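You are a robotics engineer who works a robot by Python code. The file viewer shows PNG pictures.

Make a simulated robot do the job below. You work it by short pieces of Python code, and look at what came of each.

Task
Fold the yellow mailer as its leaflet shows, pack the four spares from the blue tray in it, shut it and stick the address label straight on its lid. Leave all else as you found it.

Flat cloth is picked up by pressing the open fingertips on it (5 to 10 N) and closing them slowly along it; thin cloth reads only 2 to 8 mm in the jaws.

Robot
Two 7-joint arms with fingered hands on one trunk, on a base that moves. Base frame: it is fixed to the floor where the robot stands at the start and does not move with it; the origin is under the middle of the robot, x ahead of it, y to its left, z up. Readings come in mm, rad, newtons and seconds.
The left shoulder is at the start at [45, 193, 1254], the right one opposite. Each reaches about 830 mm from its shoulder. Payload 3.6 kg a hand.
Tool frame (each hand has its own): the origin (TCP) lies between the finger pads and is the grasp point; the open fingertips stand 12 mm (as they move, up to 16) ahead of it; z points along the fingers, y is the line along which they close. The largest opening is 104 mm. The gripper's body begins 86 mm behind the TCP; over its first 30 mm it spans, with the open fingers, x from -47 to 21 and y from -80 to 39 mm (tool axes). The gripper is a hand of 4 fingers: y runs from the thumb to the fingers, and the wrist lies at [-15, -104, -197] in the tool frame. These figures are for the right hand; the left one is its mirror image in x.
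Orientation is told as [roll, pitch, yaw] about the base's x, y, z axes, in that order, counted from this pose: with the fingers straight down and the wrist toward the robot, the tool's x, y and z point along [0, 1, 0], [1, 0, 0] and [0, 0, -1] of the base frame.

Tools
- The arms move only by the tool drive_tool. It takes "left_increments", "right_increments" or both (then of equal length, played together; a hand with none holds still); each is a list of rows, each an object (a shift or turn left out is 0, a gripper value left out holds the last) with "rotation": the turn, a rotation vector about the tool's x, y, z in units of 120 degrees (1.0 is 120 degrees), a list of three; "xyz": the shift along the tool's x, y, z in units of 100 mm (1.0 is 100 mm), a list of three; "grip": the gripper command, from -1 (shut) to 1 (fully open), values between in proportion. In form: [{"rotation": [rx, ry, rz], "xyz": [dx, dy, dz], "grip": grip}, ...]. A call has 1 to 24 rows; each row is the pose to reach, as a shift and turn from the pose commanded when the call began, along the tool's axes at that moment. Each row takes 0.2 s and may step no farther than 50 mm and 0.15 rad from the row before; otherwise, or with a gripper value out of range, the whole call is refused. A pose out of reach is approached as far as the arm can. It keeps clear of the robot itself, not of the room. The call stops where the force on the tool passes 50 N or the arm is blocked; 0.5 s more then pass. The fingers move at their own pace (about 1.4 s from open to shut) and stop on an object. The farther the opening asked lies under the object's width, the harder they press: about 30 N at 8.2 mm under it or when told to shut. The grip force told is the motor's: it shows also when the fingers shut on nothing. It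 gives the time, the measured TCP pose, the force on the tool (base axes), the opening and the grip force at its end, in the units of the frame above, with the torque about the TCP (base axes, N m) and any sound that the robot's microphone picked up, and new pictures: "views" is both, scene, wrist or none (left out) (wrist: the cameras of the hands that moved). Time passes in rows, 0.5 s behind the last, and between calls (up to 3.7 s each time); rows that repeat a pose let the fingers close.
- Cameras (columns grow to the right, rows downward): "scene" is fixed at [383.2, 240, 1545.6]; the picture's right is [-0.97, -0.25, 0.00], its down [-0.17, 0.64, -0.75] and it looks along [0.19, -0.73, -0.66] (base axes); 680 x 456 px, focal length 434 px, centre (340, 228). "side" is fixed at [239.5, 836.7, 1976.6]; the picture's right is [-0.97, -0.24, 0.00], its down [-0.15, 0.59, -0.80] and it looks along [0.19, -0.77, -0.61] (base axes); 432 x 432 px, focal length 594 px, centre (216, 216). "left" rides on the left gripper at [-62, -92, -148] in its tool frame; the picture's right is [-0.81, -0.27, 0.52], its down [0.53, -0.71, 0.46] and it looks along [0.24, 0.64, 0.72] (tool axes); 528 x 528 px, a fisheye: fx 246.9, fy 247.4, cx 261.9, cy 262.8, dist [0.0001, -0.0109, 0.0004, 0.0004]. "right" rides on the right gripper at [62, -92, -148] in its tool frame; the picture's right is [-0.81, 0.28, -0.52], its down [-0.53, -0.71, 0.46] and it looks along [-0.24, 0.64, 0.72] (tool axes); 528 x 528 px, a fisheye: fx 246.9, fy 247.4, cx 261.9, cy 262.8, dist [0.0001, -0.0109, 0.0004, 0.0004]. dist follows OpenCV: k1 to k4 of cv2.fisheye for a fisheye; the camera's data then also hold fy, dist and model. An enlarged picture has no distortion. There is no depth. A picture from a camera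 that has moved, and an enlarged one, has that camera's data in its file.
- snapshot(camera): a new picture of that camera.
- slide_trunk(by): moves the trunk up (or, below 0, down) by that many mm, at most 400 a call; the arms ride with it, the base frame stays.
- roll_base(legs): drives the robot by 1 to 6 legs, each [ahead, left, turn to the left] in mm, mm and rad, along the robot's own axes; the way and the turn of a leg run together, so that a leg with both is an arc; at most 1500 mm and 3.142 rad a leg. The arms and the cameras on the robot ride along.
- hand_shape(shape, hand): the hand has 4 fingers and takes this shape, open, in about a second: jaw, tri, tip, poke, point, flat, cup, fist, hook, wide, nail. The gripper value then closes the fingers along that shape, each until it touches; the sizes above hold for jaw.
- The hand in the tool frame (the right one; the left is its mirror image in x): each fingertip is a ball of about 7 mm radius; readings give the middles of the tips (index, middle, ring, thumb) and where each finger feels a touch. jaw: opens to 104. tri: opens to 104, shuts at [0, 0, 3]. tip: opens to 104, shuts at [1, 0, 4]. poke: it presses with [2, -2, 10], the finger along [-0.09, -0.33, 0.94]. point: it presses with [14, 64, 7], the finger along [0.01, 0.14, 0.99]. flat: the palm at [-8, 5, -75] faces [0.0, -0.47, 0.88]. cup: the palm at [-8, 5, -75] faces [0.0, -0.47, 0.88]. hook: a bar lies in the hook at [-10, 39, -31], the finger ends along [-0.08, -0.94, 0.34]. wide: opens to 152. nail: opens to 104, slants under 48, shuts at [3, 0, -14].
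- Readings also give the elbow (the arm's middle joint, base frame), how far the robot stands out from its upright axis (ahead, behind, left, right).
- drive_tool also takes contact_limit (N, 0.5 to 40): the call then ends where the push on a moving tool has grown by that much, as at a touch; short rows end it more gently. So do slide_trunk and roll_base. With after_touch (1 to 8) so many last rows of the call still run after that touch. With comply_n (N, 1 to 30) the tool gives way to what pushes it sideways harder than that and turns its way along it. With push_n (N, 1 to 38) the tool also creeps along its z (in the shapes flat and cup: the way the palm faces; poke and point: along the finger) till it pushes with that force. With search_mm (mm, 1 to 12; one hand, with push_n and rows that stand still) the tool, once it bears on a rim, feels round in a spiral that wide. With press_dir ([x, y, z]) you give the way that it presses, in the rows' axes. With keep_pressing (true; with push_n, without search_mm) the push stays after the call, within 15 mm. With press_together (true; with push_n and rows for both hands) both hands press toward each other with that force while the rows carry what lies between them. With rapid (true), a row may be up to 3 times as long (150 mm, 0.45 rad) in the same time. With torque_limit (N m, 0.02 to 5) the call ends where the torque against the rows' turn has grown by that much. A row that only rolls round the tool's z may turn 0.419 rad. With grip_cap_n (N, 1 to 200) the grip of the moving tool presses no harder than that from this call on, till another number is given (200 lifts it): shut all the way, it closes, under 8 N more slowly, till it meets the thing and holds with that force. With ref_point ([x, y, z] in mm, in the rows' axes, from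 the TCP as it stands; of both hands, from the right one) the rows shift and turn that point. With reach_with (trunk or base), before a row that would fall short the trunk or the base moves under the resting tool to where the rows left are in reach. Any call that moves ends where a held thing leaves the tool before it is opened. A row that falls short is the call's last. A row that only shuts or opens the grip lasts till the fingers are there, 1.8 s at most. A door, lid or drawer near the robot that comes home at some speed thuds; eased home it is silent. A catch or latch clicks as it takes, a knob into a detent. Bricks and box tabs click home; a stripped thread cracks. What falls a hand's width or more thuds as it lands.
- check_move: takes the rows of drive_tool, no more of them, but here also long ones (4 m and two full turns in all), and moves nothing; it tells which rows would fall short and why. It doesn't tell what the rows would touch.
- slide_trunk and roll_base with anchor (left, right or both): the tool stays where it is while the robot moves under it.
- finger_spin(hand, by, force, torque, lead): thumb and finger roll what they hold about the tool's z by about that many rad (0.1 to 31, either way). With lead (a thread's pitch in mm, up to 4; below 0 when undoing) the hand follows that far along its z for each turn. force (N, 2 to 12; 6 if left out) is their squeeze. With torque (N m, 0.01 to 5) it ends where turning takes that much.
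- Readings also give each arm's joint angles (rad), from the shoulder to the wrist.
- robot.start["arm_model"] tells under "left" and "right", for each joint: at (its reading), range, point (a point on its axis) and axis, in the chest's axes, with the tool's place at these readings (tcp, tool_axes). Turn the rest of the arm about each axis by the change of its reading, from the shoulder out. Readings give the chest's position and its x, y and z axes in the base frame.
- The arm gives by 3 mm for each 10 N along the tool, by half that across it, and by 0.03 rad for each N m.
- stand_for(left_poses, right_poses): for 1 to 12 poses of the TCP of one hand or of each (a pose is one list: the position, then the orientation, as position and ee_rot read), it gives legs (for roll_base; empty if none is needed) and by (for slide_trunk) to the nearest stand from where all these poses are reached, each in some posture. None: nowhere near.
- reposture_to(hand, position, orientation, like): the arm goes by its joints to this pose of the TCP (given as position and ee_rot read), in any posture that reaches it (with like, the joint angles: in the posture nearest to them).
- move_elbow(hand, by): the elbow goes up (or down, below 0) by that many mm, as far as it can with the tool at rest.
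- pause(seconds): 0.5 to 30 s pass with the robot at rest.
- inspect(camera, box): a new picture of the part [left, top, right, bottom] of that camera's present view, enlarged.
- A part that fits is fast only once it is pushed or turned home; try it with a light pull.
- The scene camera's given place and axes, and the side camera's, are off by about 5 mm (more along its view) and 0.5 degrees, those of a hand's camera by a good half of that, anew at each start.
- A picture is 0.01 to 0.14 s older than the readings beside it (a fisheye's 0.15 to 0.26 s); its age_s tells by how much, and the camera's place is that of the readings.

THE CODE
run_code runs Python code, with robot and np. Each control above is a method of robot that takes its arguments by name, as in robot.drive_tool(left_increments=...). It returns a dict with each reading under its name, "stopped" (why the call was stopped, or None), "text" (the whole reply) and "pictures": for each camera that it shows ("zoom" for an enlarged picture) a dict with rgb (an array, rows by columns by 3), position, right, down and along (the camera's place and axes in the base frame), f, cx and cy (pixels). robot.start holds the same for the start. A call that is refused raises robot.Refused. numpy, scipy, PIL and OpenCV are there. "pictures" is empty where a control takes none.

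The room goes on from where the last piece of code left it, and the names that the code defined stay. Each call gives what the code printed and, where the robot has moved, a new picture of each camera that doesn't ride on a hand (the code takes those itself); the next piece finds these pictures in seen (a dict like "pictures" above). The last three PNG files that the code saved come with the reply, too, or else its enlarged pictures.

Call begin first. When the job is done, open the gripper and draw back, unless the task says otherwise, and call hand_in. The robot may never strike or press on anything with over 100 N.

Request:
begin()

```text
The code runs in /workdir/runs/start0.
t: 0.0
left_position: [419.8, -23.6, 989.0]
left_ee_rot: [0.0, 0.0, 0.0]
left_contact_force: [-0.5, 0.3, -0.5]
left_wrist_torque: [0.02, -0.01, -0.01]
left_opening: 103.6
left_gripper_force: 0.1
left_shape: jaw
left_fingertips: [[-6.6, 57.9, 3.0], [10.4, 59.2, 4.7], [27.8, 60.0, -0.1], [0.3, -59.2, 2.1]]
left_joint angles: [0.969, 0.138, -0.913, 2.124, 0.086, -2.009, 0.955]
left_elbow: [242.4, 212.9, 1015.7]
right_position: [320.9, -411.9, 982.9]
right_ee_rot: [-0.001, -0.001, 0.0]
right_contact_force: [-0.2, 0.7, -0.7]
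right_wrist_torque: [0.0, 0.0, -0.01]
right_opening: 104.0
right_gripper_force: 0.0
right_shape: jaw
right_fingertips: [[6.0, 57.9, 3.3], [-11.0, 59.5, 4.8], [-28.6, 59.1, -0.6], [0.3, -59.3, 1.9]]
right_joint angles: [-0.152, 0.716, 0.787, 2.297, 1.005, -1.456, 0.037]
right_elbow: [-38.4, -413.5, 1048.0]
trunk travel left (down, up): [-479.0, 57.0]
robot x, y, heading: [2.0, 1.7, -0.001]
stands out: [495.0, 260.0, 287.0, 495.0]
chest position: [25.9, 0.7, 1260.4]
chest axes: [[0.9452, 0.0, -0.3264], [0.0, 1.0, 0.0], [0.3264, 0.0, 0.9452]]
at 0 s; pictures: scene, side
```

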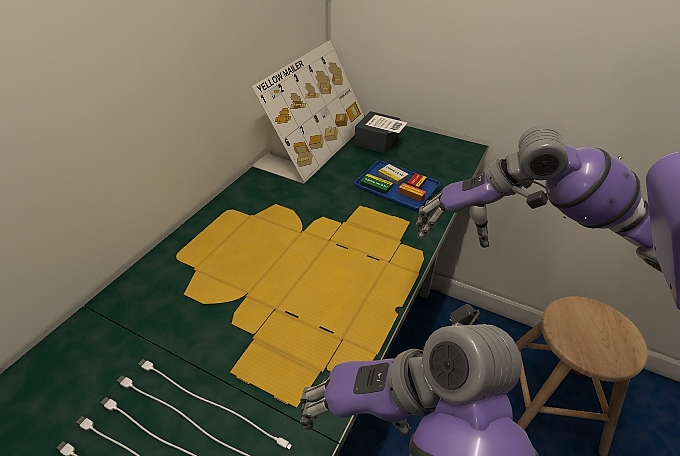

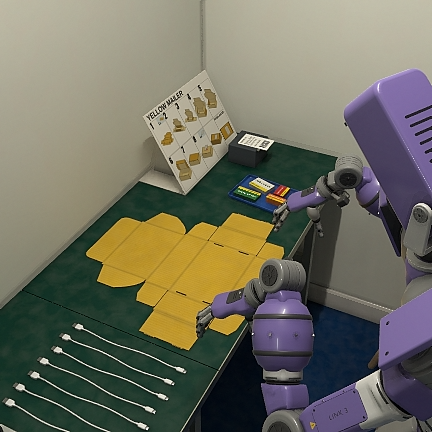

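```python
import json
print(robot.start.keys())
print(robot.start['arm_model'])
from PIL import Image
def save(p,name,scale=1):
    im=Image.fromarray(p['rgb'])
    if scale!=1: im=im.resize((int(im.width*scale),int(im.height*scale)),Image.LANCZOS)
    im.save(name)
r=robot.inspect(camera='scene',box=[245,35,375,190]); save(r['pictures']['zoom'],'a.png')
print(r['pictures']['zoom']['rgb'].shape, {k:v for k,v in r['pictures']['zoom'].items() if k!='rgb'})
r=robot.inspect(camera='side',box=[135,65,250,200]); save(r['pictures']['zoom'],'b.png')
r=robot.inspect(camera='scene',box=[340,100,460,220]); save(r['pictures']['zoom'],'c.png')
```

```text
dict_keys(['stopped', 'text', 't', 'left_position', 'left_ee_rot', 'left_contact_force', 'left_wrist_torque', 'left_opening', 'left_gripper_force', 'left_shape', 'left_fingertips', 'left_joint angles', 'left_elbow', 'right_position', 'right_ee_rot', 'right_contact_force', 'right_wrist_torque', 'right_opening', 'right_gripper_force', 'right_shape', 'right_fingertips', 'right_joint angles', 'right_elbow', 'trunk travel left (down, up)', 'robot x, y, heading', 'stands out', 'chest position', 'chest axes', 'pictures', 'arm_model'])
{'left': {'at': [0.96831, 0.13771, -0.91316, 2.12354, 0.08482, -2.00818, 0.9547], 'range': [[-1.15192, 2.96706], [-0.40143, 2.56563], [-2.56563, 2.56563], [0.03491, 2.51327], [-2.86234, 2.86234], [-2.00713, 2.00713], [-3.00197, 3.00197]], 'point': [[20.0, 124.6, 0.0], [20.0, 192.6, 0.0], [96.4, 205.4, -52.5], [287.3, 212.5, -162.2], [309.0, 135.8, -107.6], [297.7, -9.0, 23.8], [343.3, -8.9, -7.0]], 'axis': [[0.0, -1.0, 0.0], [0.5667, 0.0, 0.8239], [-0.8161, -0.1372, 0.5613], [-0.3794, -0.6054, -0.6996], [0.0576, 0.7393, -0.671], [-0.4564, -0.5783, -0.6763], [-0.8287, -0.0005, 0.5597]], 'slides': [False, False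, False, False, False, False, False], 'tcp': [460.6, -23.9, -128.8], 'tool_axes': [[-0.0007, 1.0, -0.0002], [0.9457, 0.0007, 0.325], [0.325, 0.0001, -0.9457]]}, 'right': {'at': [-0.15237, 0.71593, 0.78784, 2.29738, 1.00514, -1.45543, 0.03665], 'range': [[-1.15192, 2.96706], [-0.40143, 2.56563], [-2.56563, 2.56563], [0.03491, 2.51327], [-2.86234, 2.86234], [-2.00713, 2.00713], [-3.00197, 3.00197]], 'point': [[20.0, -124.6, 0.0], [20.0, -192.6, 0.0], [9.3, -254.1, -69.8], [6.7, -413.0, -222.4], [78.9, -434.3, -161.8], [206.2, -427.2, -13.1], [251.8, -427.2, -43.9]], 'axis': [[0.0, -1.0, 0.0], [-0.9884, 0.0, 0.1517], [-0.1145, -0.6564, -0.7457], [-0.6304, -0.5321, 0.5651], [0.6499, 0.0363, 0.7592], [0.0204, -0.9993, 0.0303], [0.8295, 0.0, -0.5585]], 'slides': [False, False, False, False, False, False, False], 'tcp': [369.3, -412.2, -165.5], 'tool_axes': [[0.0, 1.0, 0.0001], [0.9453, -0.0001, 0.3263], [0.3263, 0.0001, -0.9453]]}}
(456, 680, 3) {'position': array([ 383.2,  240. , 1545.6]), 'right': array([-0.9673, -0.2538,  0.    ]), 'down': array([-0.1671,  0.6368, -0.7527]), 'along': array([ 0.191 , -0.728 , -0.6584]), 'f': 1275.3, 'cx': 428.3, 'cy': 567.8, 'age_s': 0.03}
at 0 s; pictures: a.png, b.png, c.png
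```

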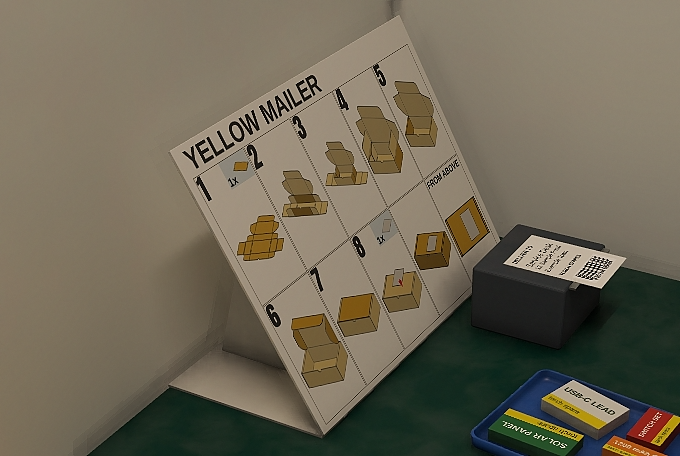

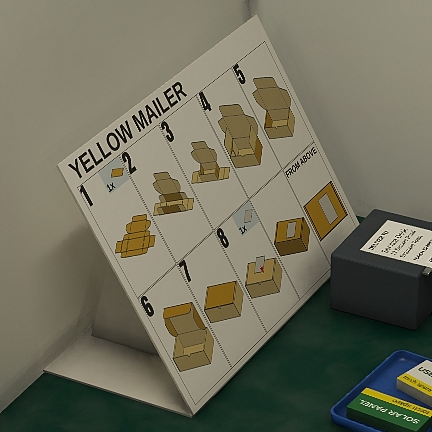

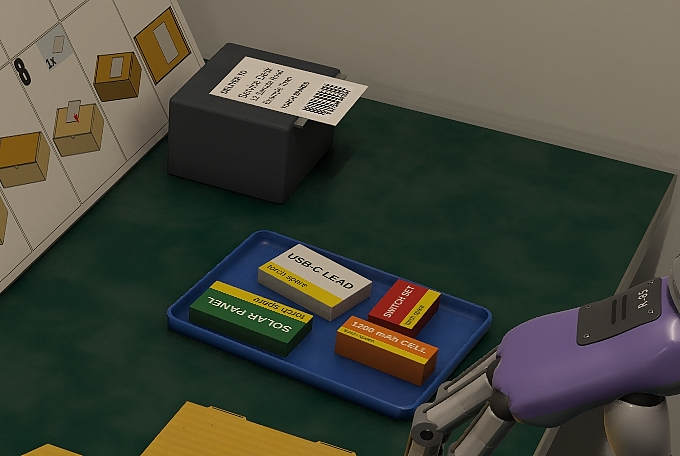

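```python
r=robot.inspect(camera='scene',box=[255,75,315,135]); save(r['pictures']['zoom'],'a.png',1.6)
r=robot.inspect(camera='scene',box=[295,50,355,110]); save(r['pictures']['zoom'],'b.png',1.6)
r=robot.inspect(camera='scene',box=[280,95,370,175]); save(r['pictures']['zoom'],'c.png',1.6)
```

```text
at 0 s; pictures: a.png, b.png, c.png
```

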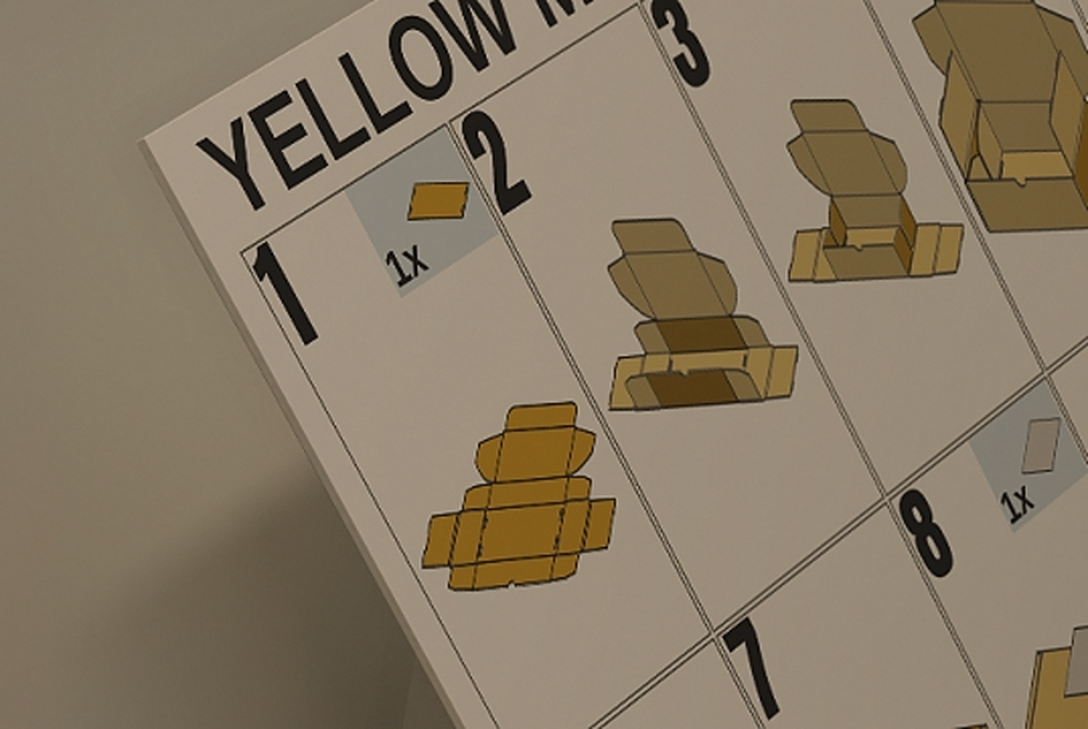

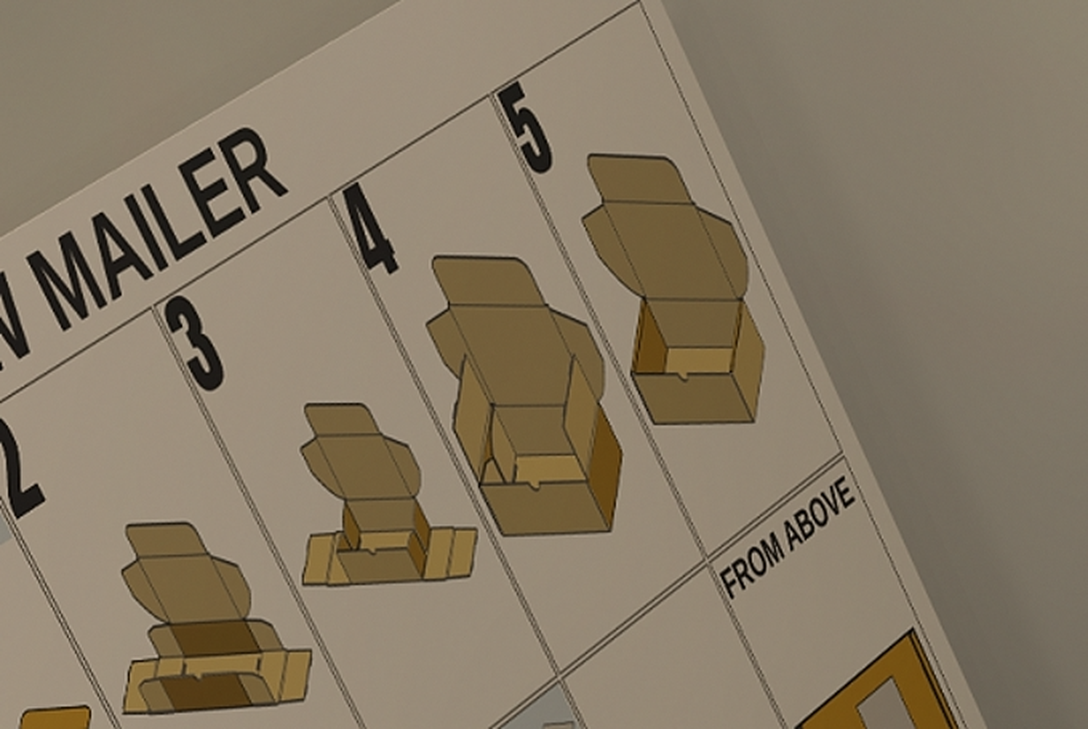

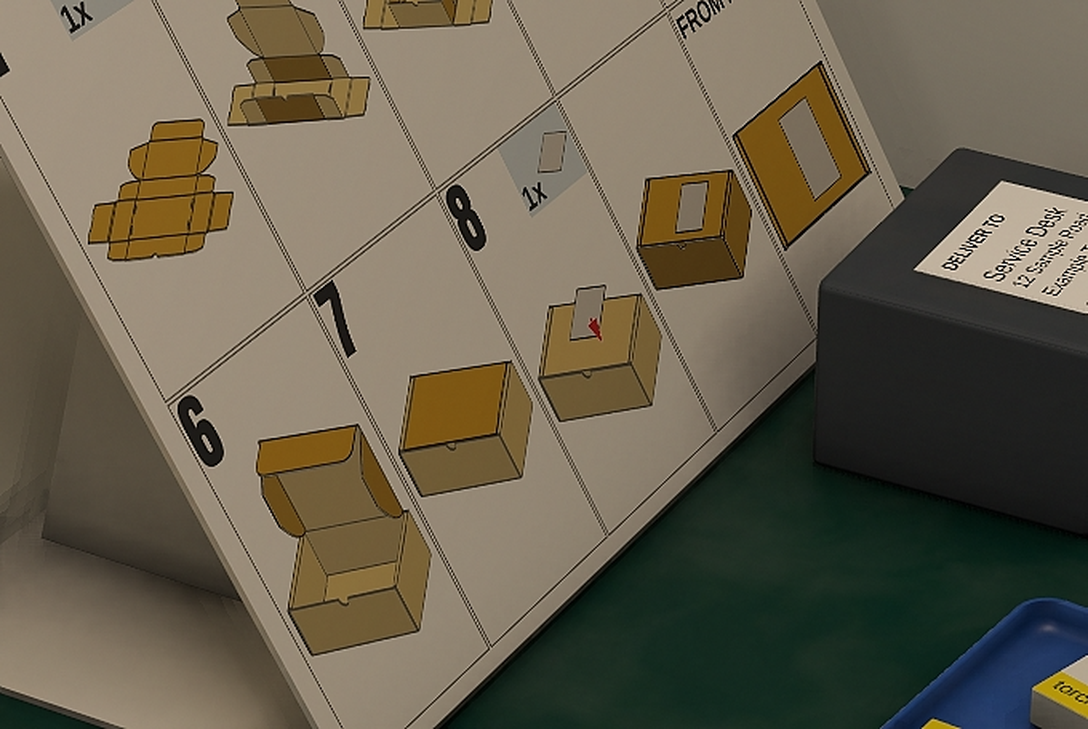

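```python
r=robot.inspect(camera='scene',box=[165,190,435,415]); save(r['pictures']['zoom'],'a.png',1.6); Z0=r['pictures']['zoom']
r=robot.snapshot(camera='left'); save(r['pictures']['left'],'b.png',1.6); L0=r['pictures']['left']
print({k:v for k,v in L0.items() if k!='rgb'})
r=robot.snapshot(camera='right'); save(r['pictures']['right'],'c.png',1.6); R0=r['pictures']['right']
print({k:v for k,v in R0.items() if k!='rgb'})
```

```text
{'position': array([ 326. ,  -87.6, 1136.1]), 'right': array([-0.2756, -0.8101, -0.5174]), 'down': array([-0.7138,  0.533 , -0.4543]), 'along': array([ 0.6438,  0.2441, -0.7252]), 'f': 246.9, 'cx': 261.9, 'cy': 262.8, 'fy': 247.4, 'dist': array([ 0.0001, -0.0109,  0.0004,  0.0004]), 'model': 'fisheye', 'age_s': 0.166}
{'position': array([ 227.2, -348.1, 1131. ]), 'right': array([ 0.275 , -0.8106,  0.5169]), 'down': array([-0.7137, -0.5324, -0.4551]), 'along': array([ 0.6442, -0.2437, -0.725 ]), 'f': 246.9, 'cx': 261.9, 'cy': 262.8, 'fy': 247.4, 'dist': array([ 0.0001, -0.0109,  0.0004,  0.0004]), 'model': 'fisheye', 'age_s': 0.229}
at 0 s; pictures: a.png, b.png, c.png
```

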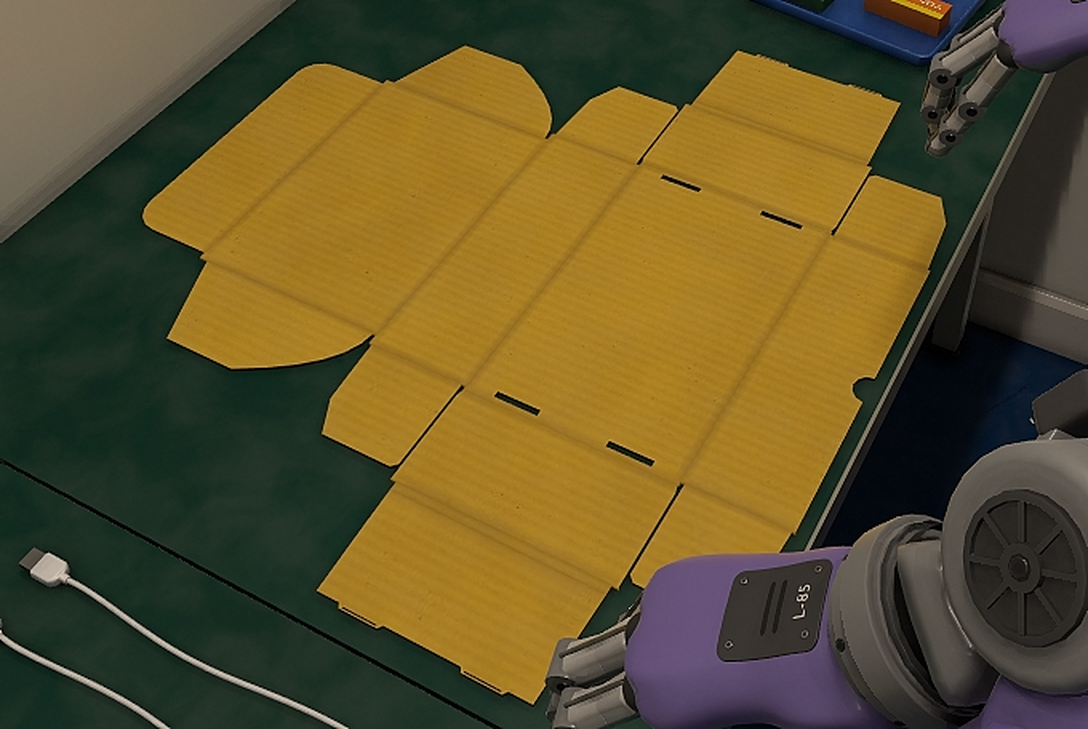

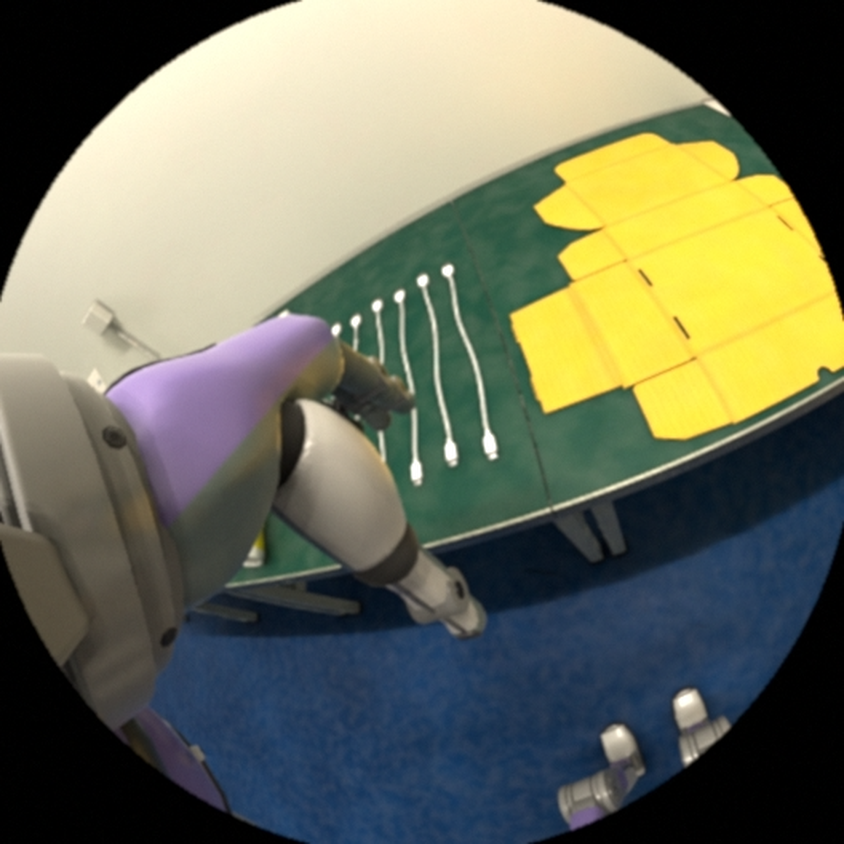

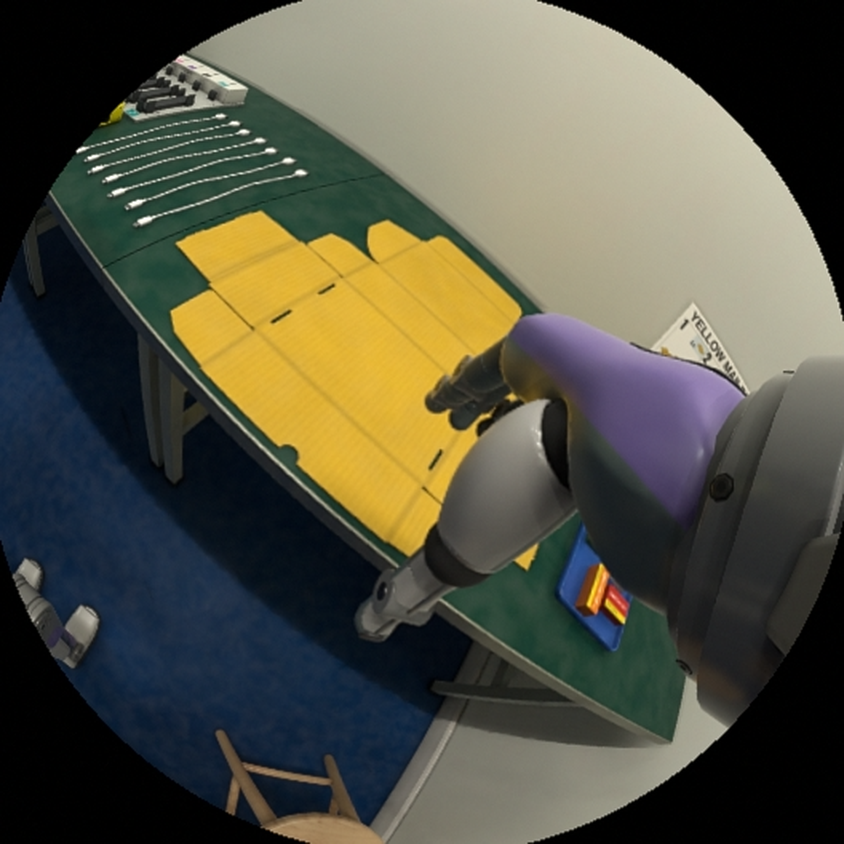

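```python
import cv2
from scipy.spatial.transform import Rotation as Rot
np.set_printoptions(precision=1,suppress=True,linewidth=160)
def ray(p,u,v):
    fy=p.get('fy',p['f'])
    x=(u-p['cx'])/p['f']; y=(v-p['cy'])/fy
    if p.get('model')=='fisheye':
        td=np.hypot(x,y); k=p['dist']; t=td
        for _ in range(20):
            t=td/(1+k[0]*t**2+k[1]*t**4+k[2]*t**6+k[3]*t**8)
        s=np.sin(t)/max(td,1e-9)
        d=np.array([x*s,y*s,np.cos(t)])
    else: d=np.array([x,y,1.])
    D=d[0]*np.array(p['right'])+d[1]*np.array(p['down'])+d[2]*np.array(p['along'])
    return np.array(p['position'],float),D/np.linalg.norm(D)
def proj(p,P):
    P=np.asarray(P,float)-np.array(p['position'])
    x=P@np.array(p['right']);y=P@np.array(p['down']);z=P@np.array(p['along'])
    fy=p.get('fy',p['f'])
    if p.get('model')=='fisheye':
        r=np.hypot(x,y); t=np.arctan2(r,z);k=p['dist']
        td=t*(1+k[0]*t**2+k[1]*t**4+k[2]*t**6+k[3]*t**8)
        s=td/np.maximum(r,1e-9)
        return np.stack([x*s*p['f']+p['cx'],y*s*fy+p['cy']],-1)
    return np.stack([x/z*p['f']+p['cx'],y/z*fy+p['cy']],-1)
def onz(p,u,v,z):
    o,d=ray(p,u,v); return o+d*(z-o[2])/d[2]
def tri(*obs):
    A=np.zeros((3,3));b=np.zeros(3);rs=[]
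    for p,u,v in obs:
        o,d=ray(p,u,v);M=np.eye(3)-np.outer(d,d);A+=M;b+=M@o;rs.append((o,M))
    X=np.linalg.solve(A,b)
    return X,[round(float(np.linalg.norm(M@(X-o))),1) for o,M in rs]
def topdown(p,z,x0,x1,y0,y1,s=1.5,grid=50,name=None):
    # image: up=+x, left=+y
    H=int((x1-x0)*s);W=int((y1-y0)*s)
    xs=x1-np.arange(H)/s; ys=y1-np.arange(W)/s
    X,Y=np.meshgrid(xs,ys,indexing='ij')
    uv=proj(p,np.stack([X,Y,np.full_like(X,z)],-1)).astype(np.float32)
    im=cv2.remap(np.ascontiguousarray(p['rgb']),uv[...,0],uv[...,1],cv2.INTER_CUBIC)
    if grid:
        ov=im.copy()
        for x in np.arange(np.ceil(x0/grid)*grid,x1,grid):
            r=int(round((x1-x)*s)); cv2.line(ov,(0,r),(W,r),(0,255,255),1); cv2.putText(im,str(int(x)),(2,r-2),0,0.4,(255,255,255),1)
        for y in np.arange(np.ceil(y0/grid)*grid,y1,grid):
            c=int(round((y1-y)*s)); cv2.line(ov,(c,0),(c,H),(0,255,255),1); cv2.putText(im,str(int(y)),(c+2,12),0,0.4,(255,255,255),1)
        im=cv2.addWeighted(im,0.75,ov,0.25,0)
    if name: Image.fromarray(im).save(name)
    return im
k=1.6
for a,b,c in [((517,403),(645,277),(327,289)),((630,453),(682,328),(281,316)),((780,219),None,(436,459)),((858,388),(823,371),(293,450))]:
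    obs=[(Z0,a[0]/k,a[1]/k),(R0,c[0]/k,c[1]/k)]
    if b: obs.append((L0,b[0]/k,b[1]/k))
    print(tri(*obs))
```

```text
(array([ 619.8, -285.1,  804.2]), [6.8, 5.1, 7.7])
(array([ 536.4, -266. ,  804.7]), [8.0, 5.0, 8.0])
(array([ 493.7, -499.4,  795.8]), [3.4, 3.4])
(array([ 404.5, -356.5,  803.4]), [9.2, 3.2, 8.6])
at 0 s; pictures: none, as the robot has not moved
```

```python
topdown(Z0,802,350,1050,-800,0,1.4,name='a.png')
topdown(R0,802,350,1050,-800,0,1.4,name='b.png')
S0=robot.snapshot(camera='scene')['pictures']['scene']
topdown(S0,802,200,1150,-1200,100,0.9,name='c.png');
```

```text
at 0 s; pictures: a.png, b.png, c.png
```

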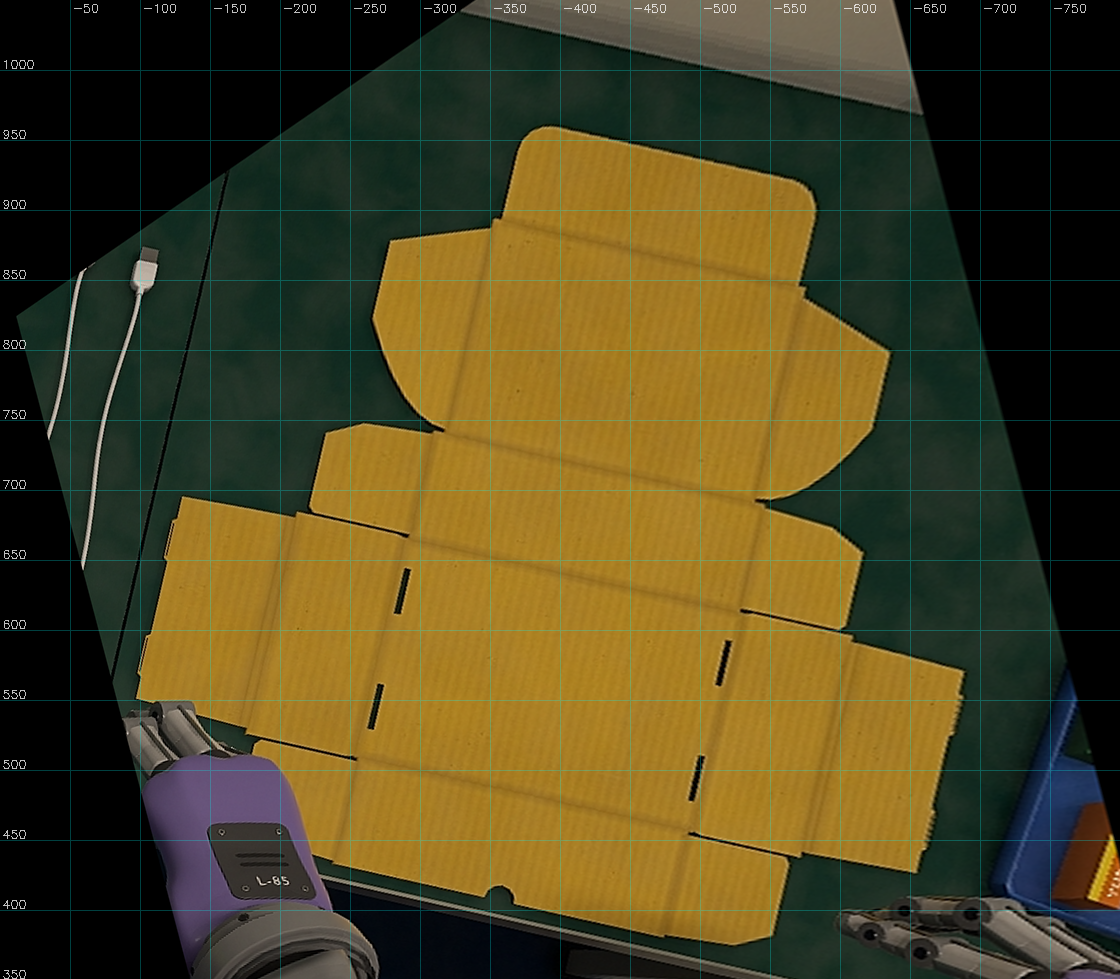

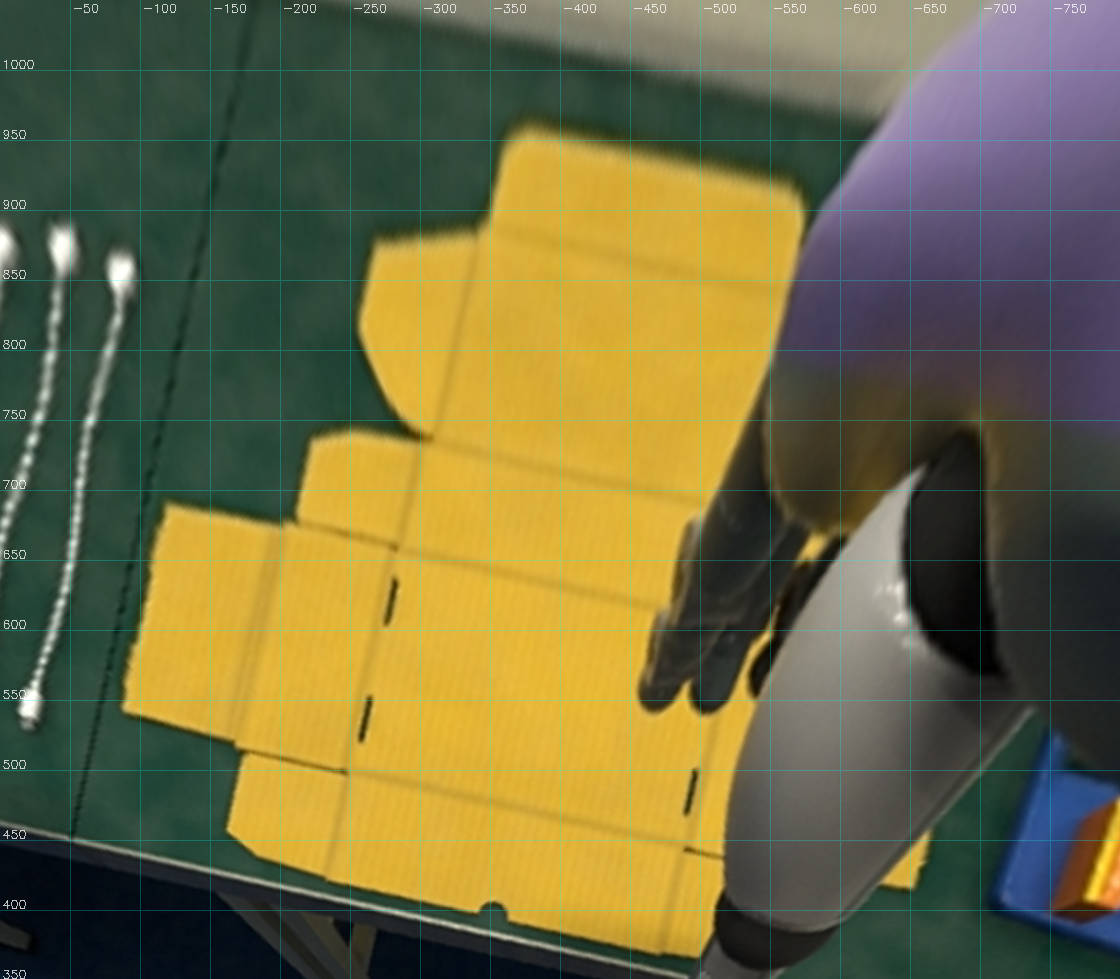

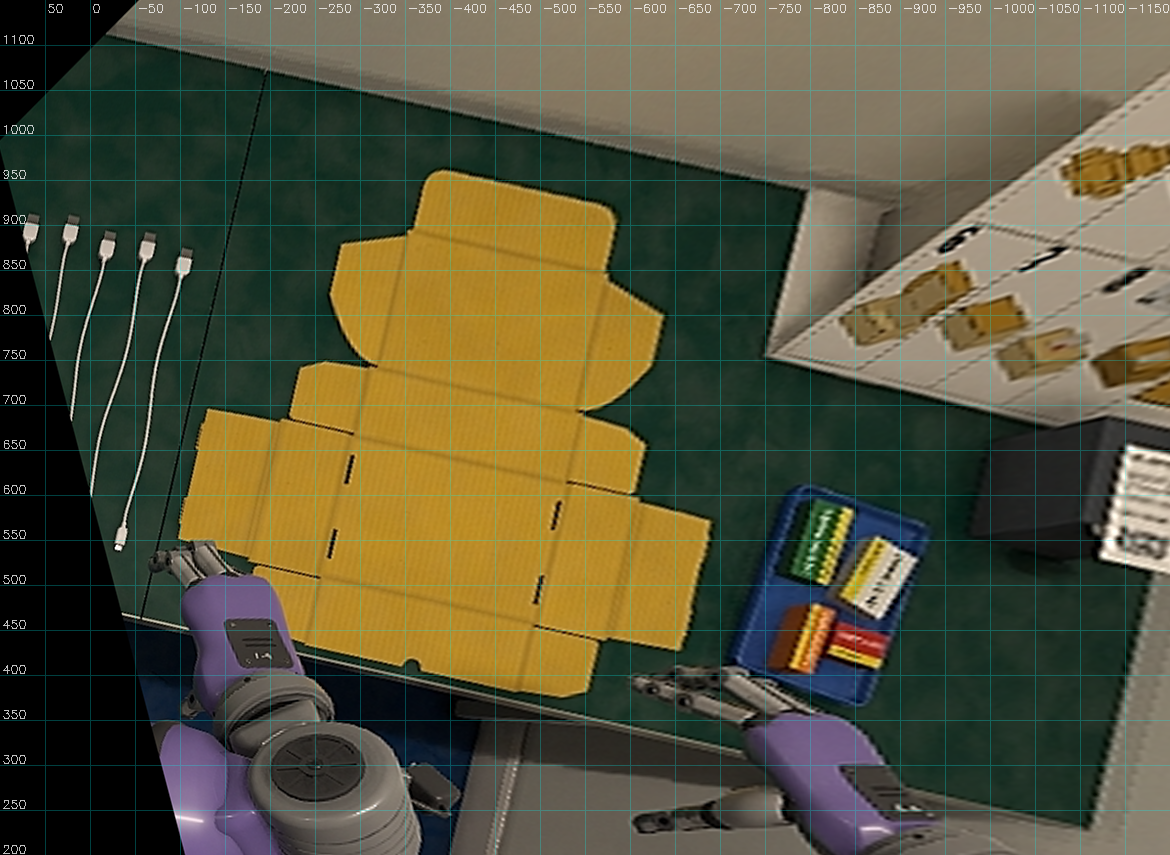

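```python
for z in (450,550,650): print(z,onz(S0,595,338,z),onz(S0,545,320,z))
print('feet',onz(S0,605,452,0),onz(S0,520,428,0))
print(tri((S0,595,338),(R0,325/1.6,850/1.6)))
r=robot.inspect(camera='scene',box=[222,330,312,410]); save(r['pictures']['zoom'],'a.png',1.6)
r=robot.inspect(camera='scene',box=[335,195,435,275]); save(r['pictures']['zoom'],'b.png',1.6)
r=robot.inspect(camera='scene',box=[380,230,680,456]); save(r['pictures']['zoom'],'c.png',1.4)
```

```text
450 [-159.1 -683.2  450. ] [ -21.1 -714.6  450. ]
550 [-109.6 -598.9  550. ] [  15.8 -627.5  550. ]
650 [ -60.1 -514.6  650. ] [  52.7 -540.4  650. ]
feet [-335.  -577.7    0. ] [ -59.  -589.3    0. ]
(array([-178.9, -746.4,  365.6]), [19.6, 19.6])
at 0 s; pictures: a.png, b.png, c.png
```

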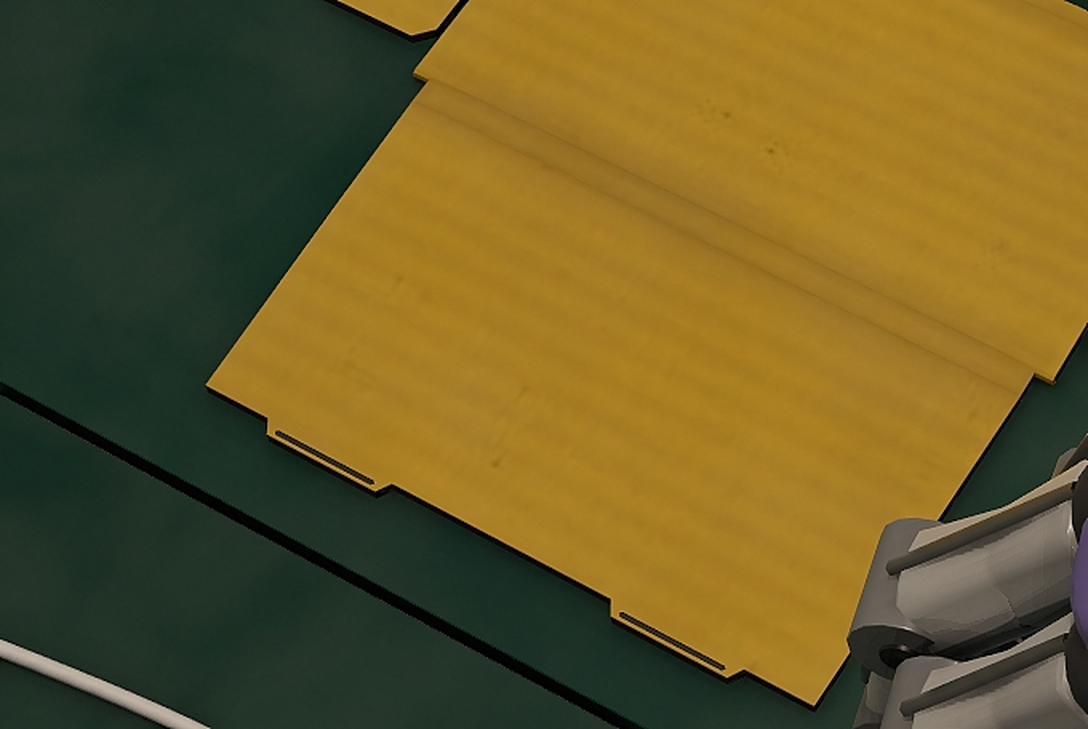

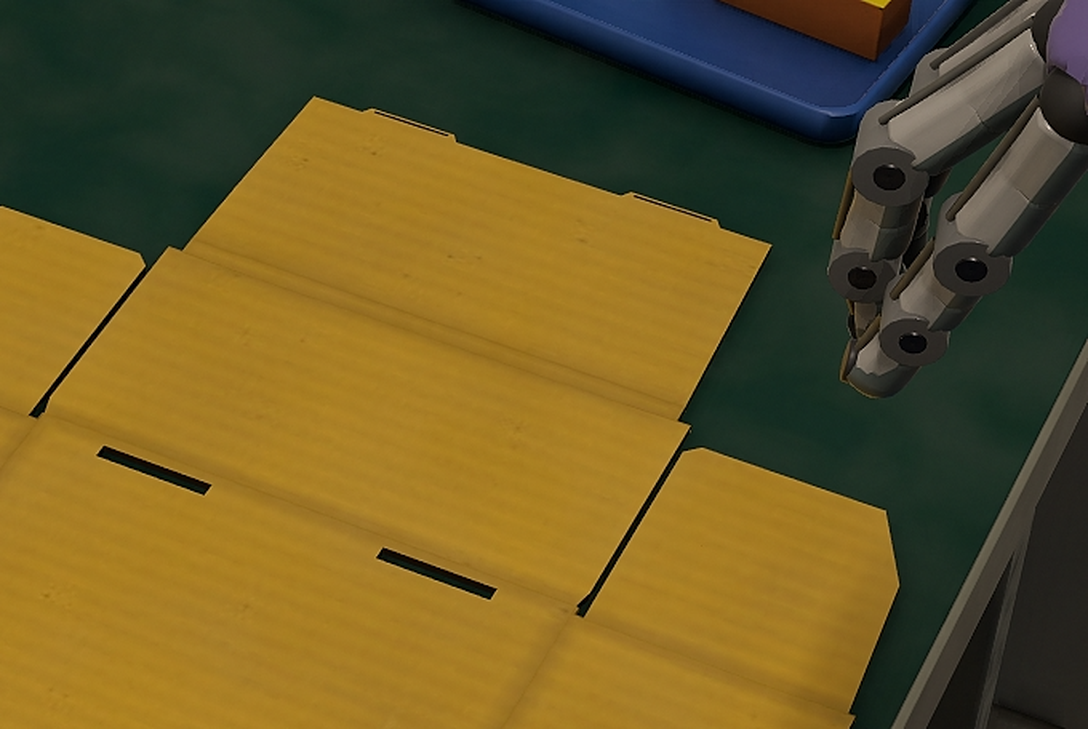

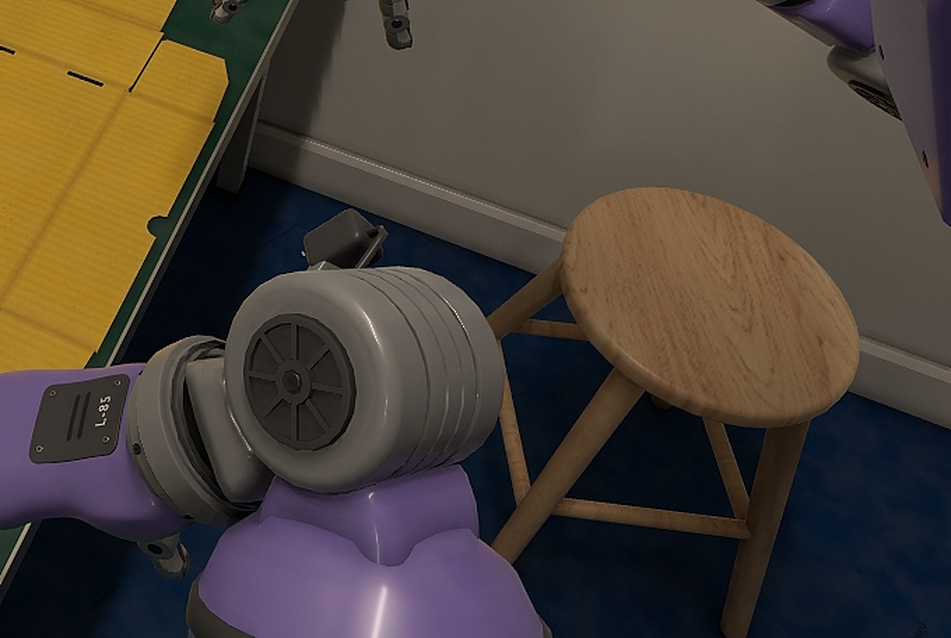

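```python
TH=-0.223
RT=Rot.from_euler('z',TH).as_matrix()   # table frame -> base frame
def T2B(p): return np.asarray(p,float)@RT.T
def B2T(p): return np.asarray(p,float)@RT
R0m=np.array([[0,1,0],[1,0,0],[0,0,-1.]]).T
ST=dict(robot.start)
def upd(r):
    for k,v in r.items():
        if k not in('pictures',): ST[k]=v
    return r
def pose(h):  # table frame
    p=B2T(ST[h+'_position']); R=RT.T@Rot.from_euler('xyz',ST[h+'_ee_rot']).as_matrix()@R0m
    return p,R
def E(roll=0,pitch=0,yaw=0):  # degrees, table frame
    return Rot.from_euler('xyz',[roll,pitch,yaw],degrees=True).as_matrix()@R0m
def eul(R): return Rot.from_matrix(R@R0m.T).as_euler('xyz',degrees=True)
def basepose(p,R):
    return [float(x) for x in T2B(p)],[float(x) for x in Rot.from_matrix(RT@R@R0m.T).as_euler('xyz')]
def show(hs=('left','right')):
    for h in ([hs] if isinstance(hs,str) else hs):
        p,R=pose(h)
        print(h,'p',p,'eul',eul(R),'F',B2T(ST[h+'_contact_force']),'open',ST[h+'_opening'],'gF',ST[h+'_gripper_force'],ST[h+'_shape'],'q',[round(x,2) for x in ST[h+'_joint angles']])
def tips(h):
    p,R=pose(h); return p+np.array(ST[h+'_fingertips'])@R.T
def interp(p0,R0,wps,step,rstep):
    out=[]
    for w in wps:
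        p1,R1=np.asarray(w[0],float),w[1]
        g=w[2] if len(w)>2 else None
        rv=Rot.from_matrix(R0.T@R1).as_rotvec()
        n=max(1,int(np.ceil(max(np.linalg.norm(p1-p0)/step,np.linalg.norm(rv)/rstep))))
        for i in range(1,n+1):
            out.append((p0+(p1-p0)*i/n,R0@Rot.from_rotvec(rv*i/n).as_matrix(),g))
        p0,R0=p1,R1
    return out
def rows_of(p0,R0,seq):
    rows=[]
    for p,R,g in seq:
        d={'xyz':[float(x) for x in R0.T@(p-p0)/100],'rotation':[float(x) for x in Rot.from_matrix(R0.T@R).as_rotvec()/np.radians(120)]}
        if g is not None: d['grip']=float(g)
        rows.append(d)
    return rows
def run(seqs,**kw):
    n=max(len(s) for s in seqs.values())
    seqs={h:s+[s[-1]]*(n-len(s)) for h,s in seqs.items()}
    ref={h:pose(h) for h in seqs}
    i=0
    while i<n:
        j=min(n,i+24)
        a={h+'_increments':rows_of(*ref[h],s[i:j]) for h,s in seqs.items()}
        r=upd(robot.drive_tool(**a,**kw))
        if r['stopped']: print('STOPPED:',r['stopped'])
        for l in r['text'].split('\n'):
            if any(w in l.lower() for w in('sound','heard','click','thud','short')): print('  >>',l)
        if r['stopped']: return r
        ref={h:(s[j-1][0],s[j-1][1]) for h,s in seqs.items()}
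        i=j
    return r
def path(h,wps,step=30,rstep=0.12,**kw):
    return run({h:interp(*pose(h),wps,step,rstep)},**kw)
def go(h,p=None,R=None,g=None,step=30,rstep=0.12,**kw):
    p0,R0=pose(h)
    return path(h,[(p0 if p is None else p,R0 if R is None else R,g)],step,rstep,**kw)
def rel(h,d,g=None,**kw):
    return go(h,pose(h)[0]+np.array(d,float),None,g,**kw)
def grip(h,g,n=1,**kw):
    return upd(robot.drive_tool(**{h+'_increments':[{'grip':float(g)}]*n},**kw))
def chk(h,wps):
    seq=[(np.asarray(w[0],float),w[1],None) for w in wps]
    r=robot.check_move(**{h+'_increments':rows_of(*pose(h),seq)})
    return r['text']
def tf(p):  # picture -> table frame
    q=dict(p)
    for k in('position','right','down','along'): q[k]=B2T(p[k])
    return q
def snap(c): return tf(robot.snapshot(camera=c)['pictures'][c])
def zoom(c,box): return tf(robot.inspect(camera=c,box=[int(x) for x in box])['pictures']['zoom'])
show()
p,R=pose('right')
print(chk('right',[(p+[0,0,60],E(0,40,-20))]))
```

```text
left p [414.6  69.8 989. ] eul [ 0.   0.  12.8] F [-0.6  0.2 -0.5] open 103.6 gF 0.1 jaw q [0.97, 0.14, -0.91, 2.12, 0.09, -2.01, 0.95]
right p [ 404.  -330.7  982.9] eul [-0.1 -0.1 12.8] F [-0.3  0.6 -0.7] open 104.0 gF 0.0 jaw q [-0.15, 0.72, 0.79, 2.3, 1.0, -1.46, 0.04]
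every row is in reach
right fingertips at the last pose, as now bent (base frame): [[360.0, -430.0, 1004.0], [351.0, -445.0, 1002.0], [344.0, -460.0, 1005.0], [282.0, -387.0, 1080.0]]
at 0 s; pictures: scene, side
```

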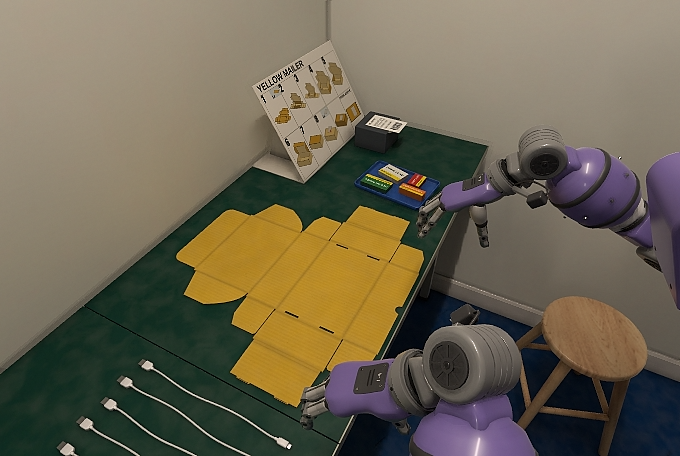

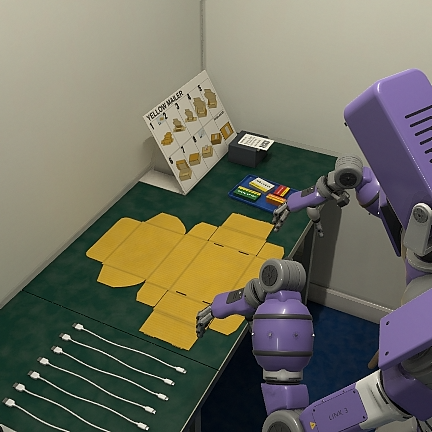

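```python
p,R=pose('right')
r=go('right',p+[-20,0,30],E(0,35,0))
print(r['text'])
R1=snap('right'); save(R1,'a.png',1.8)
topdown(R1,0,-400,800,-1200,400,0.7,grid=100,name='b.png');
```

```text
t: 1.7
left_position: [420.0, -23.6, 989.1]
left_ee_rot: [0.0, 0.0, 0.0]
left_contact_force: [0.6, 0.7, -0.4]
left_wrist_torque: [-0.05, -0.04, 0.0]
left_opening: 103.6
left_gripper_force: 0.0
left_shape: jaw
left_fingertips: [[-6.6, 57.9, 3.0], [10.4, 59.2, 4.7], [27.8, 60.0, -0.1], [0.3, -59.2, 2.1]]
left_joint angles: [0.972, 0.136, -0.913, 2.126, 0.086, -2.012, 0.955]
left_elbow: [246.6, 211.0, 1009.6]
right_position: [302.4, -407.0, 1014.3]
right_ee_rot: [0.002, 0.621, -0.224]
right_contact_force: [0.0, 0.4, 0.9]
right_wrist_torque: [-0.01, -0.02, 0.02]
right_opening: 103.3
right_gripper_force: 0.0
right_shape: jaw
right_fingertips: [[6.0, 57.9, 3.3], [-11.0, 59.5, 4.8], [-28.6, 59.1, -0.6], [0.3, -59.3, 1.9]]
right_joint angles: [0.0, 1.335, 0.445, 2.025, 1.4, -1.733, 0.571]
right_elbow: [51.3, -498.4, 1187.3]
right joints allow a turn about the tool's z of: [2.967, -1.745]
trunk travel left (down, up): [-479.0, 57.0]
robot x, y, heading: [2.0, 1.7, -0.001]
stands out: [495.0, 260.0, 287.0, 567.0]
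chest position: [26.3, 0.2, 1260.1]
chest axes: [[0.9445, 0.0, -0.3285], [0.0, 1.0, 0.0], [0.3285, 0.0, 0.9445]]
at 2 s; pictures: scene, side, a.png, b.png
```

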